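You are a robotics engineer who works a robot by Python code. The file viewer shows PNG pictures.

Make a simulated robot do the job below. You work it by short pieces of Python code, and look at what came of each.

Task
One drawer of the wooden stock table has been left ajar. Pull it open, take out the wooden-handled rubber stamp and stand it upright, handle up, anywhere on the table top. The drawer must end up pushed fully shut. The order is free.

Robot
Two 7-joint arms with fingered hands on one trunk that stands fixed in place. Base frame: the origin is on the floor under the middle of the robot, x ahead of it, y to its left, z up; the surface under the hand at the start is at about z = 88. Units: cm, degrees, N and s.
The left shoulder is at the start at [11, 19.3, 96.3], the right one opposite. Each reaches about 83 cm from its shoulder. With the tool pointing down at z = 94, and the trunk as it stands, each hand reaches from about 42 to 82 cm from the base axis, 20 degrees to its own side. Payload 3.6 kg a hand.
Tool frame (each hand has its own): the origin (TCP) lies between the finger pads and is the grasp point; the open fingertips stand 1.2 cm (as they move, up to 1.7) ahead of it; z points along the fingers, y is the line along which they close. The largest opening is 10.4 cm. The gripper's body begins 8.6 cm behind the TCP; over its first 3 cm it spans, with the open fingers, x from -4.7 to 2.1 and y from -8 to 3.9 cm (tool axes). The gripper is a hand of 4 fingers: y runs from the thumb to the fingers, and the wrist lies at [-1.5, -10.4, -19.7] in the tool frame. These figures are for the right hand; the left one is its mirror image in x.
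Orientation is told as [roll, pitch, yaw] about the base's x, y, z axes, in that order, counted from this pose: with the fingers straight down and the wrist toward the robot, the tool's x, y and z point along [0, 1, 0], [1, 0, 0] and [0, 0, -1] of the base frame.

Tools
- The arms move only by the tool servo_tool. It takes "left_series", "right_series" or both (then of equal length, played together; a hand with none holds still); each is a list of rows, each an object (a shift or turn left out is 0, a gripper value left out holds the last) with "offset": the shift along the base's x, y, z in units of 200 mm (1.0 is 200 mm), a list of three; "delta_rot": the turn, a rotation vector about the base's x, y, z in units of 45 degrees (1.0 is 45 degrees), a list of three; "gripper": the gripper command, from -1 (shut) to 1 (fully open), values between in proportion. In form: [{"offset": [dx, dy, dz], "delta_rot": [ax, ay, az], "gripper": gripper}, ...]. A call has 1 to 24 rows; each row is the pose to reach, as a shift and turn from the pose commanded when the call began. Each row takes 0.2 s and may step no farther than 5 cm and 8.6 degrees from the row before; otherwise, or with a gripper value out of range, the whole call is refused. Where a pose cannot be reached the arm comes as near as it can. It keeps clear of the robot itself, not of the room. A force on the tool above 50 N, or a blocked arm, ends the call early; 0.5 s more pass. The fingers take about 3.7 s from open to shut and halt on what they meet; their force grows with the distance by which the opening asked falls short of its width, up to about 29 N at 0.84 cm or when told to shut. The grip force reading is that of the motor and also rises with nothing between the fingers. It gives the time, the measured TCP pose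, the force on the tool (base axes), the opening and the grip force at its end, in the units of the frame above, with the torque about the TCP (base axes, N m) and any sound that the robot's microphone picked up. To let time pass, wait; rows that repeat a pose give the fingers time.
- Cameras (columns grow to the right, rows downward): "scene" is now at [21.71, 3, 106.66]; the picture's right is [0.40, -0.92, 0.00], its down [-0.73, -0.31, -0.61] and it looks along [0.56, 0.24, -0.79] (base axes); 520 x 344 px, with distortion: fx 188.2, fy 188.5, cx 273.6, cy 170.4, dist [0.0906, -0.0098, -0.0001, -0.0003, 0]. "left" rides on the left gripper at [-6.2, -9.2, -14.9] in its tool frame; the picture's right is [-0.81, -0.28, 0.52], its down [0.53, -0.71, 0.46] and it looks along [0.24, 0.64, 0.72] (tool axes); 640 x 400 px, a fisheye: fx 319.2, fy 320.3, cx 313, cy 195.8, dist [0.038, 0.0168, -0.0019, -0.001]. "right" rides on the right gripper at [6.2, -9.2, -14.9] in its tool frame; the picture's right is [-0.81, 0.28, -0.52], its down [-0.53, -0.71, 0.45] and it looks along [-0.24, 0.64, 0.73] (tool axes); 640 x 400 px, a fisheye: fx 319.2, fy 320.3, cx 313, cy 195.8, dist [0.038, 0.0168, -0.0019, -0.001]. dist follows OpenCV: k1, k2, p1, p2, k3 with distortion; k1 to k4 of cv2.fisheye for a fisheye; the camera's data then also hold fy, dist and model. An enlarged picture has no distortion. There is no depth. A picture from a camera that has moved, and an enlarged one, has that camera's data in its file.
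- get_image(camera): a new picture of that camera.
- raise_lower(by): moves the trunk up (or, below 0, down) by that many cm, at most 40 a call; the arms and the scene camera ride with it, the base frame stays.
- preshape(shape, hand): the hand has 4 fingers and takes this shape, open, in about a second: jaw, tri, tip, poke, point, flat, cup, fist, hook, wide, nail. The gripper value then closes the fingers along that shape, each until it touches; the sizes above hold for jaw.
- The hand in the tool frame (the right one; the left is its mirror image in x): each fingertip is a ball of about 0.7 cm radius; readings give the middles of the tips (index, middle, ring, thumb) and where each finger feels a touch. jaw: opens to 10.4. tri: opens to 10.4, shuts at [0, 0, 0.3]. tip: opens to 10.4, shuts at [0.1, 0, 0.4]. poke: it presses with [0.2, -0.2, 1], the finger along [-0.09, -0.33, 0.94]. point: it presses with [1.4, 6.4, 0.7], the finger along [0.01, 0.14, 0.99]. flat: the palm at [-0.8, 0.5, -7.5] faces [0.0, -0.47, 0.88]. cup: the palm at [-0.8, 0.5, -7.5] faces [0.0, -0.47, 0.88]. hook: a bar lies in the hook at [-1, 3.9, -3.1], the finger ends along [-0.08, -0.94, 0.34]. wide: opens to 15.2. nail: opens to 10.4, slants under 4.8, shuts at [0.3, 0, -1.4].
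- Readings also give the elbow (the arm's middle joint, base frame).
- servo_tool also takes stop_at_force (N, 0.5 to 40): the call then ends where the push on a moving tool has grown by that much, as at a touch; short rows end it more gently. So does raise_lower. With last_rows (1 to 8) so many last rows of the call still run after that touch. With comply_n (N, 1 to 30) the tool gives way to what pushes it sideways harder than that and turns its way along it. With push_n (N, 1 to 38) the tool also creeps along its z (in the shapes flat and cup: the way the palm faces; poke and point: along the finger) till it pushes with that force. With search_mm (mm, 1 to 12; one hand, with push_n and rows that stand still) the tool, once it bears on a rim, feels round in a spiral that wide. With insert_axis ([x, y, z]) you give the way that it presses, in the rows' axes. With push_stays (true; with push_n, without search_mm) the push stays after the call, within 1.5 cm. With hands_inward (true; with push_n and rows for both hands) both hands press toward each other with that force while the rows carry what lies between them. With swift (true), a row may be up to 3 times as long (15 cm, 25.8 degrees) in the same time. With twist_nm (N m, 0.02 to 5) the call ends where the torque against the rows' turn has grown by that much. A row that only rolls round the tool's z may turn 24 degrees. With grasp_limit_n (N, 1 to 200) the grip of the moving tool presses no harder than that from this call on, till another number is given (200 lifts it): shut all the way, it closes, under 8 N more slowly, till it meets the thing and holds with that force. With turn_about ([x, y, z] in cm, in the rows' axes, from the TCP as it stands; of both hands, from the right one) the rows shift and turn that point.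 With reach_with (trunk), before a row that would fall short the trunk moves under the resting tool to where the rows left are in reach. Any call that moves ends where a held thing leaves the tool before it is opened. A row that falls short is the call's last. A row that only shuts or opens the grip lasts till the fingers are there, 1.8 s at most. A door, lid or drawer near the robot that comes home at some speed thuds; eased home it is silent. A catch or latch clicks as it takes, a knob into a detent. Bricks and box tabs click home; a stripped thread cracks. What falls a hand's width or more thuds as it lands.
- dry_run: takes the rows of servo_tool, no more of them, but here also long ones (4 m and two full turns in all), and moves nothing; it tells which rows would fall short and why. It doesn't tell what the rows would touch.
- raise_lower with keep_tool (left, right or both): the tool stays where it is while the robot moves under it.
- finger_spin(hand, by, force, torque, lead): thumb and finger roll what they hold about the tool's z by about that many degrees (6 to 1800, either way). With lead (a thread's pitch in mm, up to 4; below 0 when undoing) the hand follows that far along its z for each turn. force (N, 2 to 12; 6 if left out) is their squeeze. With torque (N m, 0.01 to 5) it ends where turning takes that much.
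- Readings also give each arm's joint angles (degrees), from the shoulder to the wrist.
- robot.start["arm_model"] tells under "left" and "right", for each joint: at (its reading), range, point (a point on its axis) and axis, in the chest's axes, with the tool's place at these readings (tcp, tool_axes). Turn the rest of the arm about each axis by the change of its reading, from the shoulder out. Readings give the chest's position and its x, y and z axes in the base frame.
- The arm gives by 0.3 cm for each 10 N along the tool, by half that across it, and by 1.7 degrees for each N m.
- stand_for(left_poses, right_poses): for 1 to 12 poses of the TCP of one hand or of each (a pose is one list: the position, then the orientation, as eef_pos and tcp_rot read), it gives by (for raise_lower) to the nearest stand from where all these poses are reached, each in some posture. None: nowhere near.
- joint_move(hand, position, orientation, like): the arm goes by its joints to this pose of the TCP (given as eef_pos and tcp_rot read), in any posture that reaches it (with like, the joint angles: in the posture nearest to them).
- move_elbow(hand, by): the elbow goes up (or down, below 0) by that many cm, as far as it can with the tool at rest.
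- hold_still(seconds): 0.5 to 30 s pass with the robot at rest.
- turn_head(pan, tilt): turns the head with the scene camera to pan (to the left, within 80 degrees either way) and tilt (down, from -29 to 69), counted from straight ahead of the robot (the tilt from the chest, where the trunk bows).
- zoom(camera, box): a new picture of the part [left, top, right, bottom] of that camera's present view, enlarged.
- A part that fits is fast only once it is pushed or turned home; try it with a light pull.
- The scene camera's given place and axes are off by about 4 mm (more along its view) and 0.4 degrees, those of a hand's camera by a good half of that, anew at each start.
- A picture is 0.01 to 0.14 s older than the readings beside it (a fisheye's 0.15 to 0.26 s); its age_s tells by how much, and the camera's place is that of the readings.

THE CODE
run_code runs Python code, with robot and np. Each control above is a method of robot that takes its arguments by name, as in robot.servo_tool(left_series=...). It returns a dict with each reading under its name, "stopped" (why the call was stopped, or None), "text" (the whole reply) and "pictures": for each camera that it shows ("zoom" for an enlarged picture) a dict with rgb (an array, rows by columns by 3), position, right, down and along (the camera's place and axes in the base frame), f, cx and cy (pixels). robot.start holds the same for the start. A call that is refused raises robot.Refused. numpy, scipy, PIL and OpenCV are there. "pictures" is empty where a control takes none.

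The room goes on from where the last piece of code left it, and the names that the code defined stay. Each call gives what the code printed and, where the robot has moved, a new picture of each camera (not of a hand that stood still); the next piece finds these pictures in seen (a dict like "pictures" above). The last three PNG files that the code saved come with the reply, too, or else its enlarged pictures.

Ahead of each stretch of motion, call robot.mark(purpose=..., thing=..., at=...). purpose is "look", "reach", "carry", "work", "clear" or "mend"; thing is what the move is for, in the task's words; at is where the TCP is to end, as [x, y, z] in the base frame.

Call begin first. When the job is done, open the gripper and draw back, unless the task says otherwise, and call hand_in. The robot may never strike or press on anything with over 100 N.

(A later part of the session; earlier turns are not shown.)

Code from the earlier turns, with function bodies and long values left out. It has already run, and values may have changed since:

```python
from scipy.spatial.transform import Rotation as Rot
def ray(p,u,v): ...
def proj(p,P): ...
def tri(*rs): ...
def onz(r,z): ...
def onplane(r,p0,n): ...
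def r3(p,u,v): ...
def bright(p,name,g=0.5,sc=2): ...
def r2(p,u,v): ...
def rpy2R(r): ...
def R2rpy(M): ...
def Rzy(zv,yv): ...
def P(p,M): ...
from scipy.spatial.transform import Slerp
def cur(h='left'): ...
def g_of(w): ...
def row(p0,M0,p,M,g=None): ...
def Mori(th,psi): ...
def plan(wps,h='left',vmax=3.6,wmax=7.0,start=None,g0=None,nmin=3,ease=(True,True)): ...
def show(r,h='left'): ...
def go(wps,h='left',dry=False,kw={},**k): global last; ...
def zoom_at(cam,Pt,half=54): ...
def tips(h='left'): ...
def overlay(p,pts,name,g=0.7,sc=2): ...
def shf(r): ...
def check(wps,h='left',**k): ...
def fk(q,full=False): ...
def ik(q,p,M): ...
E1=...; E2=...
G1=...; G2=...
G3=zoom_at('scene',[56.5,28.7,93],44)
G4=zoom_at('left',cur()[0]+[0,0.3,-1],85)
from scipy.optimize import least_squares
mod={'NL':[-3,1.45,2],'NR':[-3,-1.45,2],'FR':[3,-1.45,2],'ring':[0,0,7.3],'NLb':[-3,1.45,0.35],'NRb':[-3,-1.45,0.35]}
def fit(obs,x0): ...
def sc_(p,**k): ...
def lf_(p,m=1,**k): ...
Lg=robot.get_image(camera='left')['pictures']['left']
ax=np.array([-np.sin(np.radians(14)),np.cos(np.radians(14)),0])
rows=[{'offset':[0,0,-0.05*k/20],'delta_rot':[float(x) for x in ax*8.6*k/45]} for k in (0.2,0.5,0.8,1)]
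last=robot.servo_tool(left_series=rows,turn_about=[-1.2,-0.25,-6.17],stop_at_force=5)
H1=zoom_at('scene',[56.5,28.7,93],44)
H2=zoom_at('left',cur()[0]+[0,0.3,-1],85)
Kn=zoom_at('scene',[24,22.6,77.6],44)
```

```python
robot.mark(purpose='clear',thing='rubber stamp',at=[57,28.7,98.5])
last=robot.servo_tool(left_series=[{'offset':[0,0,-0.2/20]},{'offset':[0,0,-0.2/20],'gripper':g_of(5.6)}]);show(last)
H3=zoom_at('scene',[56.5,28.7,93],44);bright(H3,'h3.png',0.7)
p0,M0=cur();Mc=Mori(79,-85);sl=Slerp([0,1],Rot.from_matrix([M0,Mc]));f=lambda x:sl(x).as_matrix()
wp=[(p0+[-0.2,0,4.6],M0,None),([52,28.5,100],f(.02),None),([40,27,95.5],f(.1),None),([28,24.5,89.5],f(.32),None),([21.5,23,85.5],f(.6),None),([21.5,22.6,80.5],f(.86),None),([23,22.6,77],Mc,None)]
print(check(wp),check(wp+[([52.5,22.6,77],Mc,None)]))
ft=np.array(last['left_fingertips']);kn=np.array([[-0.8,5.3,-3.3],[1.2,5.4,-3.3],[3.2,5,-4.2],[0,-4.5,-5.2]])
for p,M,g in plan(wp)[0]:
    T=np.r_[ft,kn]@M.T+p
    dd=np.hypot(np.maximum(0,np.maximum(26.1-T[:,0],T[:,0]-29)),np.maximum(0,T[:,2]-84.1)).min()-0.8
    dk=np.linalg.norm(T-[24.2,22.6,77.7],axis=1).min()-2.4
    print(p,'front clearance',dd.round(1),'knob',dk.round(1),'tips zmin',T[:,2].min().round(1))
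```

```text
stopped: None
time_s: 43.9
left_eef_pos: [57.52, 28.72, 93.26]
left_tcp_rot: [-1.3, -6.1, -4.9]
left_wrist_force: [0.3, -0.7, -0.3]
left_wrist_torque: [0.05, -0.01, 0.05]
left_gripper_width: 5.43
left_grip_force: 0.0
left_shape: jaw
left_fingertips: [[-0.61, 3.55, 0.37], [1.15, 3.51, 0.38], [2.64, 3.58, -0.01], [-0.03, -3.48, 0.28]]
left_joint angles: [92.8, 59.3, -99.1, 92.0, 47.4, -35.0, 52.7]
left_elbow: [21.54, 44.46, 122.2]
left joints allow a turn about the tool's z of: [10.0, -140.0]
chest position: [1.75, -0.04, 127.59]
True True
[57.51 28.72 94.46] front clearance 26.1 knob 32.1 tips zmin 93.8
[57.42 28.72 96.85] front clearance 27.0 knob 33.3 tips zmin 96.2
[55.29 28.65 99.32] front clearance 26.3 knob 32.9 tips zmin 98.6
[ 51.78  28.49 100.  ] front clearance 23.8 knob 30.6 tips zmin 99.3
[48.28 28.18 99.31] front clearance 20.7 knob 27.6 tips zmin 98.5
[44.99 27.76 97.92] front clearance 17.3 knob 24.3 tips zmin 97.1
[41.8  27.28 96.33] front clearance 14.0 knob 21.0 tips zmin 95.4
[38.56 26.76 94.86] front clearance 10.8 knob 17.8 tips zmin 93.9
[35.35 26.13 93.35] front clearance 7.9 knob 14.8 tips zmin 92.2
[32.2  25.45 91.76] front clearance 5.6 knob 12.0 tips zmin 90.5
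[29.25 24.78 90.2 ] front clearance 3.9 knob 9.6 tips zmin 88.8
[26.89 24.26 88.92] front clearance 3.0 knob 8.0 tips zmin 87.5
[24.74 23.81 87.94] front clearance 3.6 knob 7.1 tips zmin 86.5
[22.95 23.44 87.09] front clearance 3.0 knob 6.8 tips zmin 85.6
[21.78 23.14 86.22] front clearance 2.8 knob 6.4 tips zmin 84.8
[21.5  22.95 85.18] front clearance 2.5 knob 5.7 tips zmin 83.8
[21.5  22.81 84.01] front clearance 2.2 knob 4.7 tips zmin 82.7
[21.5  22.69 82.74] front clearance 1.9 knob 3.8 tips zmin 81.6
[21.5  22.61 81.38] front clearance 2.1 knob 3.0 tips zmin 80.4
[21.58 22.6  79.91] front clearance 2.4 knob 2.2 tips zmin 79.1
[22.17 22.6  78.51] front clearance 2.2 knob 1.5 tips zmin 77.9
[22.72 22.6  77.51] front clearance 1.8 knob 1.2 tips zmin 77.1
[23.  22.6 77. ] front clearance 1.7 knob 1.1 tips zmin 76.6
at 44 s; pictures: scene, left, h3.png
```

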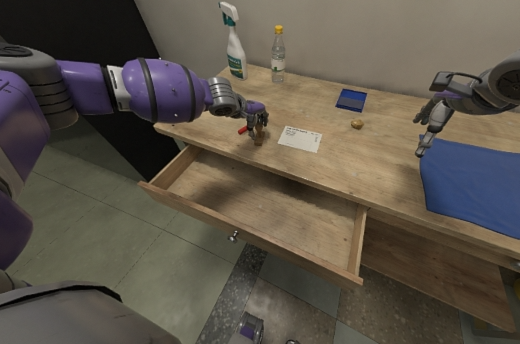

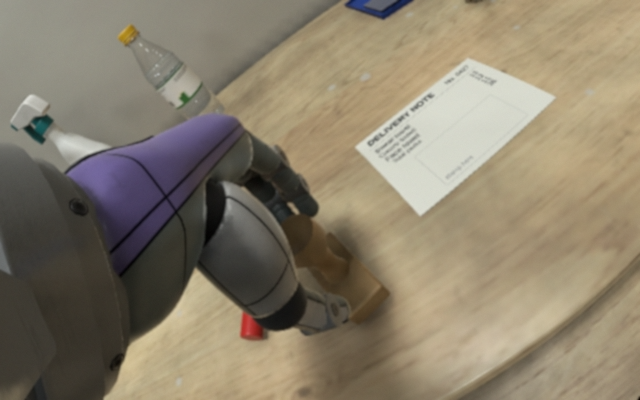

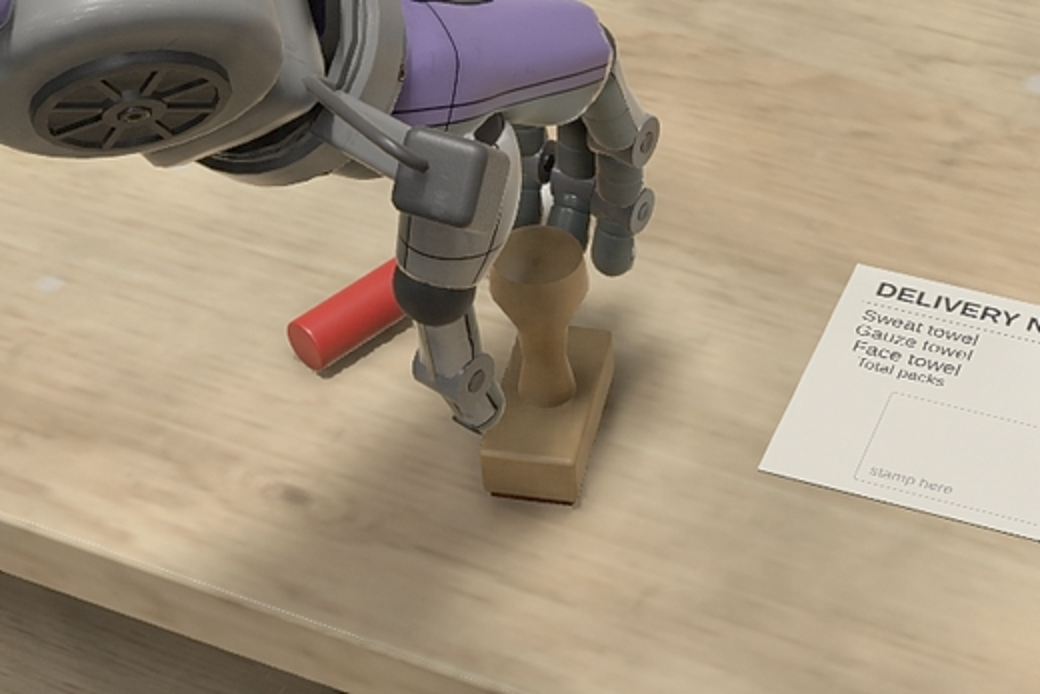

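```python
wp[0]=(p0+[-0.1,0,5.0],M0,None);wp[1]=([52,28.5,100.2],f(.02),None)
if check(wp):
    robot.mark(purpose='reach',thing='drawer',at=[23,22.6,77])
    go(wp)
    J1=zoom_at('scene',[24,22.6,77.6],44);bright(J1,'j1.png',0.7,1)
    J2=zoom_at('scene',[57.5,28.7,91],44);bright(J2,'j2.png',0.7,1)
    print(tips())
```

```text
24 rows
stopped: None
time_s: 49.2
left_eef_pos: [22.72, 22.58, 76.93]
left_tcp_rot: [78.6, -5.3, -88.6]
left_wrist_force: [-0.1, -0.7, 0.1]
left_wrist_torque: [0.02, 0.01, 0.02]
left_gripper_width: 5.4
left_grip_force: 0.0
left_shape: jaw
left_fingertips: [[-0.61, 3.55, 0.37], [1.15, 3.51, 0.38], [2.64, 3.58, -0.01], [-0.03, -3.48, 0.28]]
left_joint angles: [36.9, 54.8, -120.8, 86.5, -106.6, -79.9, 71.2]
left_elbow: [9.27, 43.69, 107.85]
left joints allow a turn about the tool's z of: [230.0, -100.0]
chest position: [1.74, -0.04, 127.61]
[[23.05 18.99 76.59]
 [23.4  19.2  78.3 ]
 [23.31 19.27 79.84]
 [22.9  26.04 76.52]]
at 49 s; pictures: scene, left, j1.png, j2.png
```

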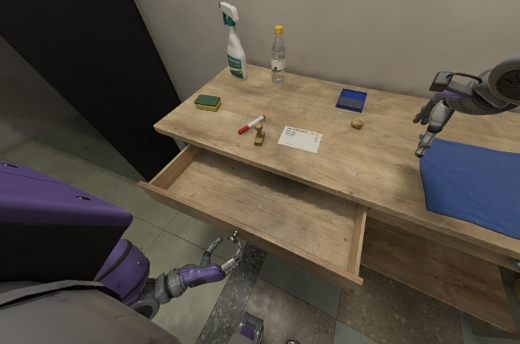

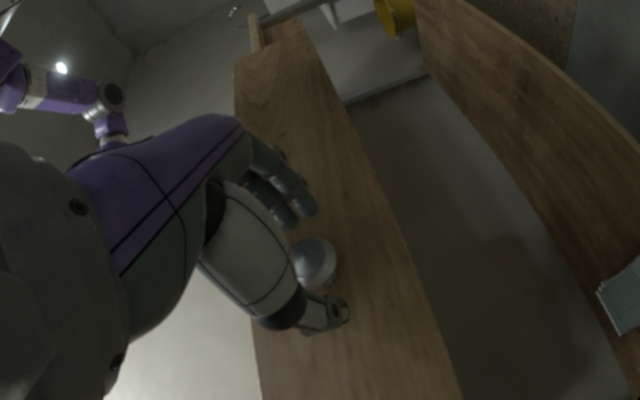

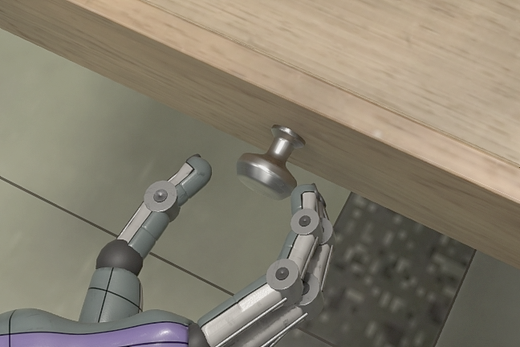

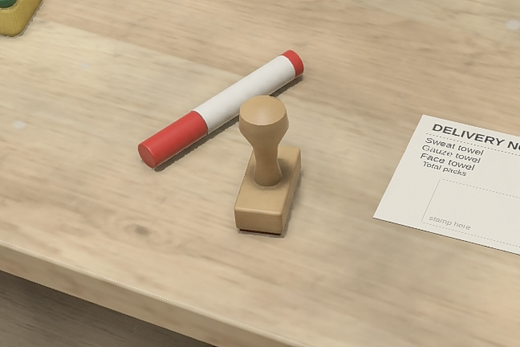

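```python
robot.mark(purpose='work',thing='drawer',at=[51.6,22.6,77])
p0,M0=cur()
steps=np.array([0.5,0.65,0.65,0.65,0.7,1.0]+[1.4]*15+[1.0,0.7,0.5]);steps*=(49.3-p0[0])/steps.sum()
rows=[{'offset':[float(x)/20,0,0]} for x in np.cumsum(steps)]
t=robot.dry_run(left_series=rows)['text'];print(t)
if t.startswith('every'):
    last=robot.servo_tool(left_series=rows);show(last)
    if not last['stopped'] and abs(last['left_wrist_force'][0])<22:
        last=robot.servo_tool(left_series=[{'offset':[0.3*(i+1)/20,0,0]} for i in range(15)],stop_at_force=12);show(last)
    N1=zoom_at('scene',[52,22.6,79],44);bright(N1,'n1.png',0.6,2)
    N2=zoom_at('scene',[52,-14,79],44);bright(N2,'n2.png',0.6,2)
```

```text
every row is in reach
left fingertips at the last pose, as now bent (base frame): [[49.7, 19.1, 76.6], [50.1, 19.2, 78.2], [50.0, 19.3, 79.9], [49.6, 26.1, 76.6]]
stopped: None
time_s: 54.4
left_eef_pos: [48.54, 22.62, 76.78]
left_tcp_rot: [78.9, -5.3, -89.7]
left_wrist_force: [-14.9, 2.6, 2.3]
left_wrist_torque: [-0.08, -0.26, -0.44]
left_gripper_width: 5.51
left_grip_force: 0.1
left_shape: jaw
left_fingertips: [[-0.54, 3.53, 0.38], [1.15, 3.51, 0.38], [2.83, 3.6, 0.13], [-0.01, -3.54, 0.28]]
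left_touch: [-, [1.51, 3.44, 1.19], -, -]
left_joint angles: [59.3, 42.6, -116.5, 62.3, -104.7, -60.4, 99.3]
left_elbow: [19.81, 38.59, 108.03]
left joints allow a turn about the tool's z of: [40.0, -50.0]
chest position: [1.6, 0.07, 127.51]
stopped: stopped in row 15 (left hand): the force on the tool changed by as much as was asked; the commanded pose now lies on the row's line, as far along as the tool got
time_s: 58.0
left_eef_pos: [51.77, 22.4, 76.76]
left_tcp_rot: [78.9, -5.1, -90.1]
left_wrist_force: [-7.2, 1.9, 1.0]
left_wrist_torque: [-0.07, -0.13, -0.23]
left_gripper_width: 5.68
left_grip_force: 0.0
left_shape: jaw
left_fingertips: [[-0.54, 3.53, 0.38], [1.07, 3.84, 0.55], [2.67, 3.58, 0.09], [-0.01, -3.54, 0.28]]
left_touch: [-, [1.49, 3.88, 1.4], -, -]
left_joint angles: [60.7, 38.5, -116.6, 54.2, -106.3, -59.5, 105.5]
left_elbow: [20.72, 36.61, 107.38]
left joints allow a turn about the tool's z of: [40.0, -30.0]
chest position: [1.59, 0.07, 127.52]
heard: click
stopped in row 15 (left hand): the force on the tool changed by as much as was asked; the commanded pose now lies on the row's line, as far along as the tool got
at 58 s; pictures: scene, left, n1.png, n2.png
```

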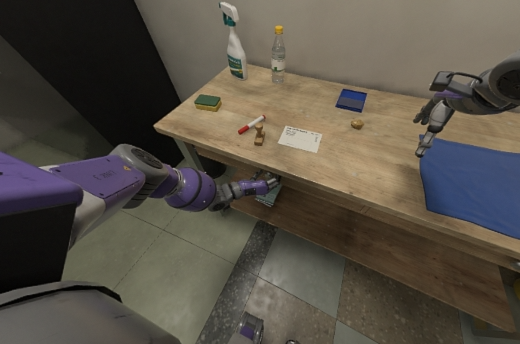

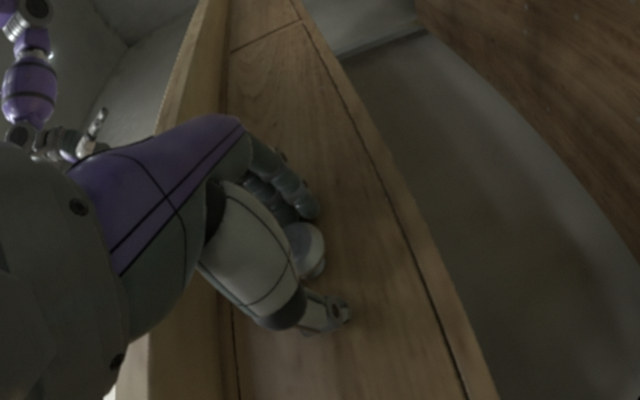

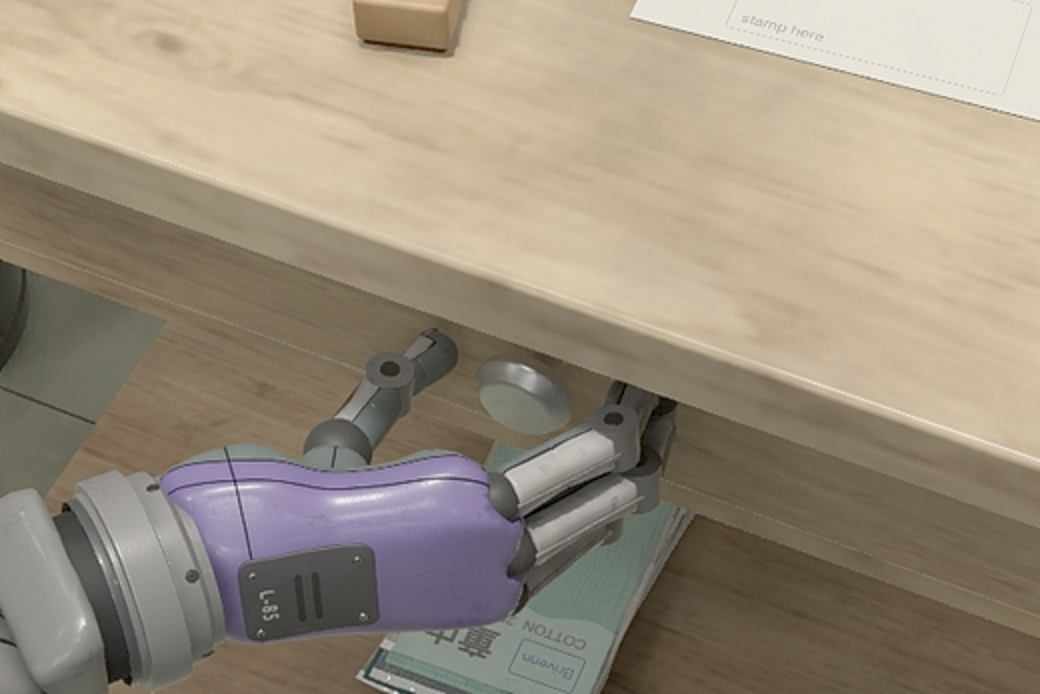

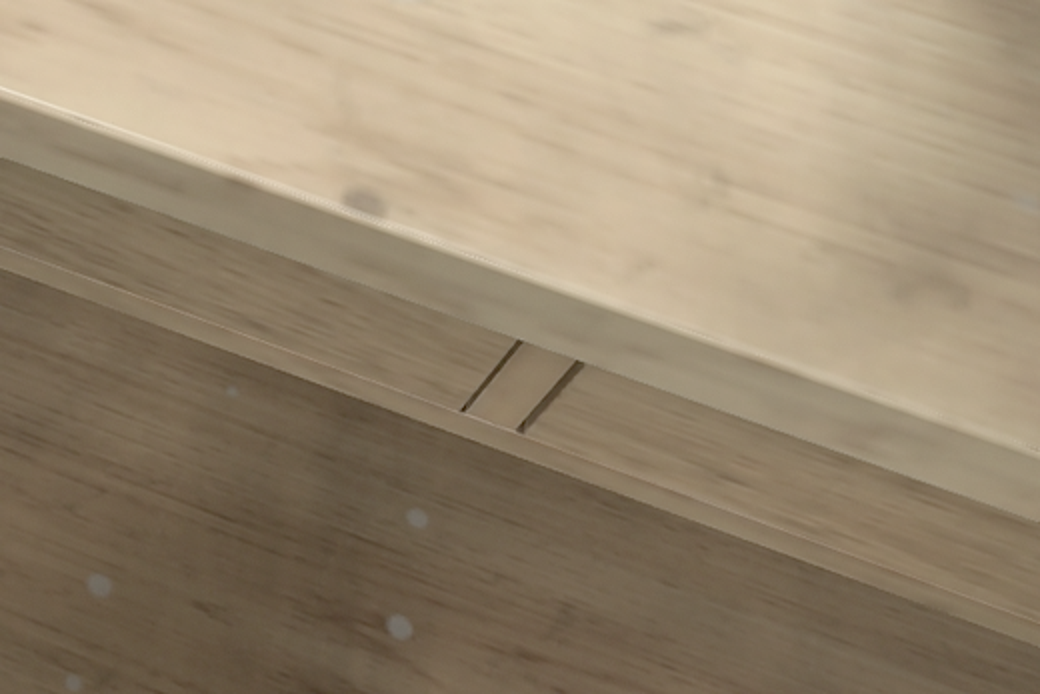

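```python
p0,M0=cur()
robot.mark(purpose='clear',thing='drawer',at=[35,23,79])
wp=[([46,22.5,76.8],M0,5.7),([35,23,79],M0,10.4)]
if check(wp,vmax=2.4):
    go(wp,vmax=2.4)
    N2=zoom_at('scene',[52,-14,79],44);bright(N2,'n2.png',0.6,2)
    N3=zoom_at('left',[53,-14,78],60);bright(N3,'n3.png',0.6,1)
    J2=zoom_at('scene',[57.5,28.7,91],44);bright(J2,'j2.png',0.7,1)
```

```text
10 rows
stopped: None
time_s: 60.4
left_eef_pos: [35.5, 23.29, 79.13]
left_tcp_rot: [78.8, -5.2, -89.0]
left_wrist_force: [0.2, -0.3, 1.1]
left_wrist_torque: [0.0, -0.03, -0.01]
left_gripper_width: 10.07
left_grip_force: 0.0
left_shape: jaw
left_fingertips: [[-0.65, 5.91, 0.38], [1.08, 5.8, 0.44], [2.85, 5.88, 0.1], [-0.02, -5.83, 0.22]]
left_joint angles: [51.2, 57.1, -117.1, 87.2, -104.7, -66.1, 80.7]
left_elbow: [13.31, 43.95, 110.4]
left joints allow a turn about the tool's z of: [170.0, -110.0]
chest position: [1.87, -0.01, 127.55]
at 60 s; pictures: scene, left, n2.png, n3.png, j2.png
```

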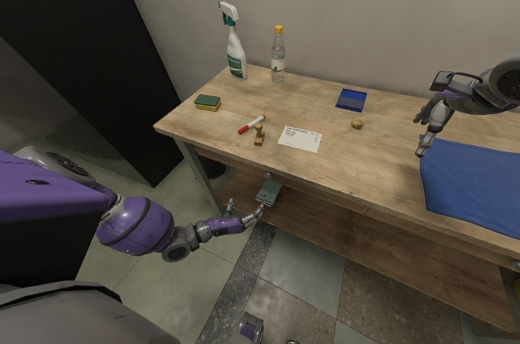

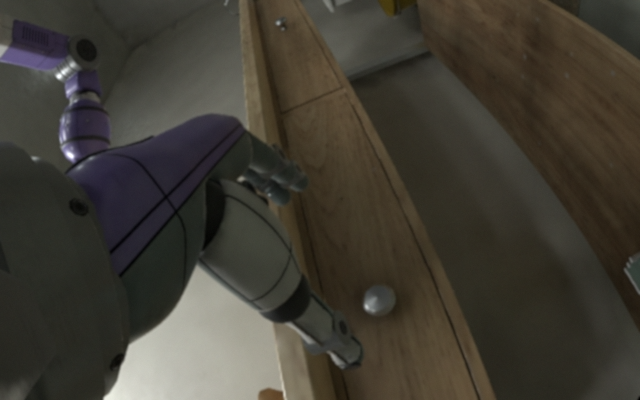

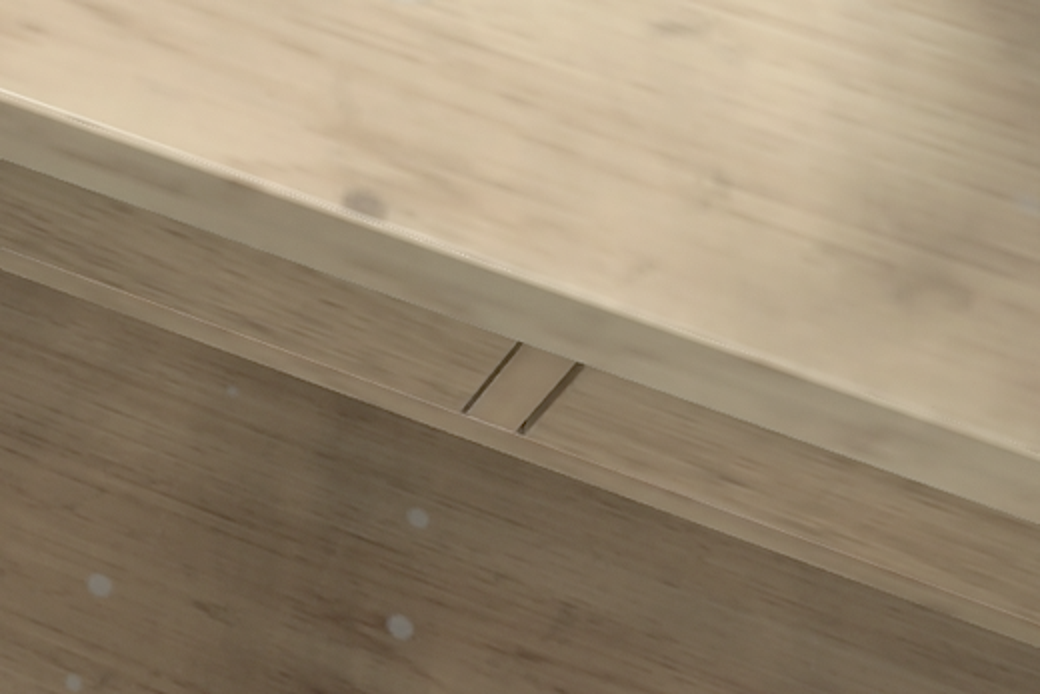

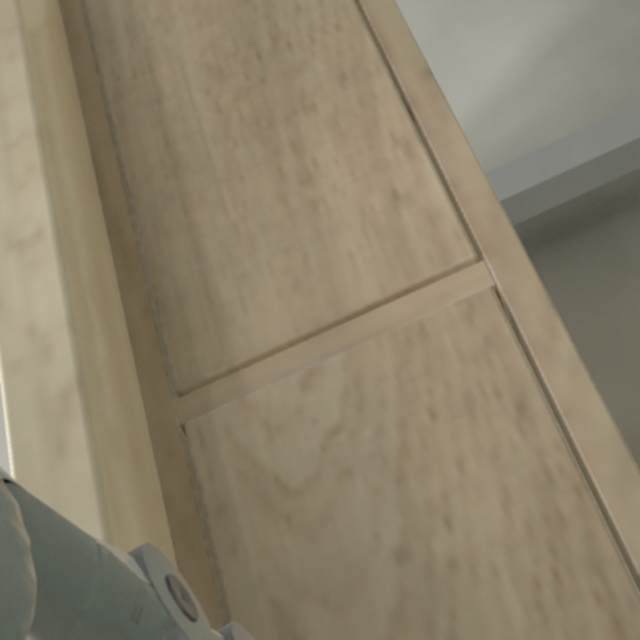

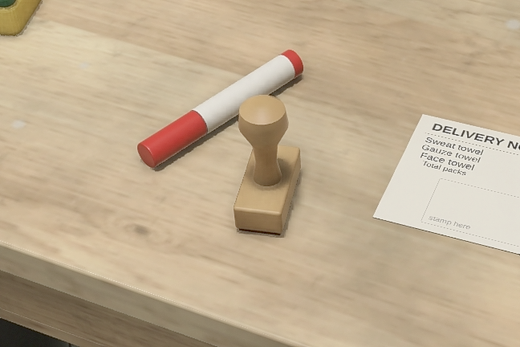

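Request:
hand_in()

```text
Handed in.
```

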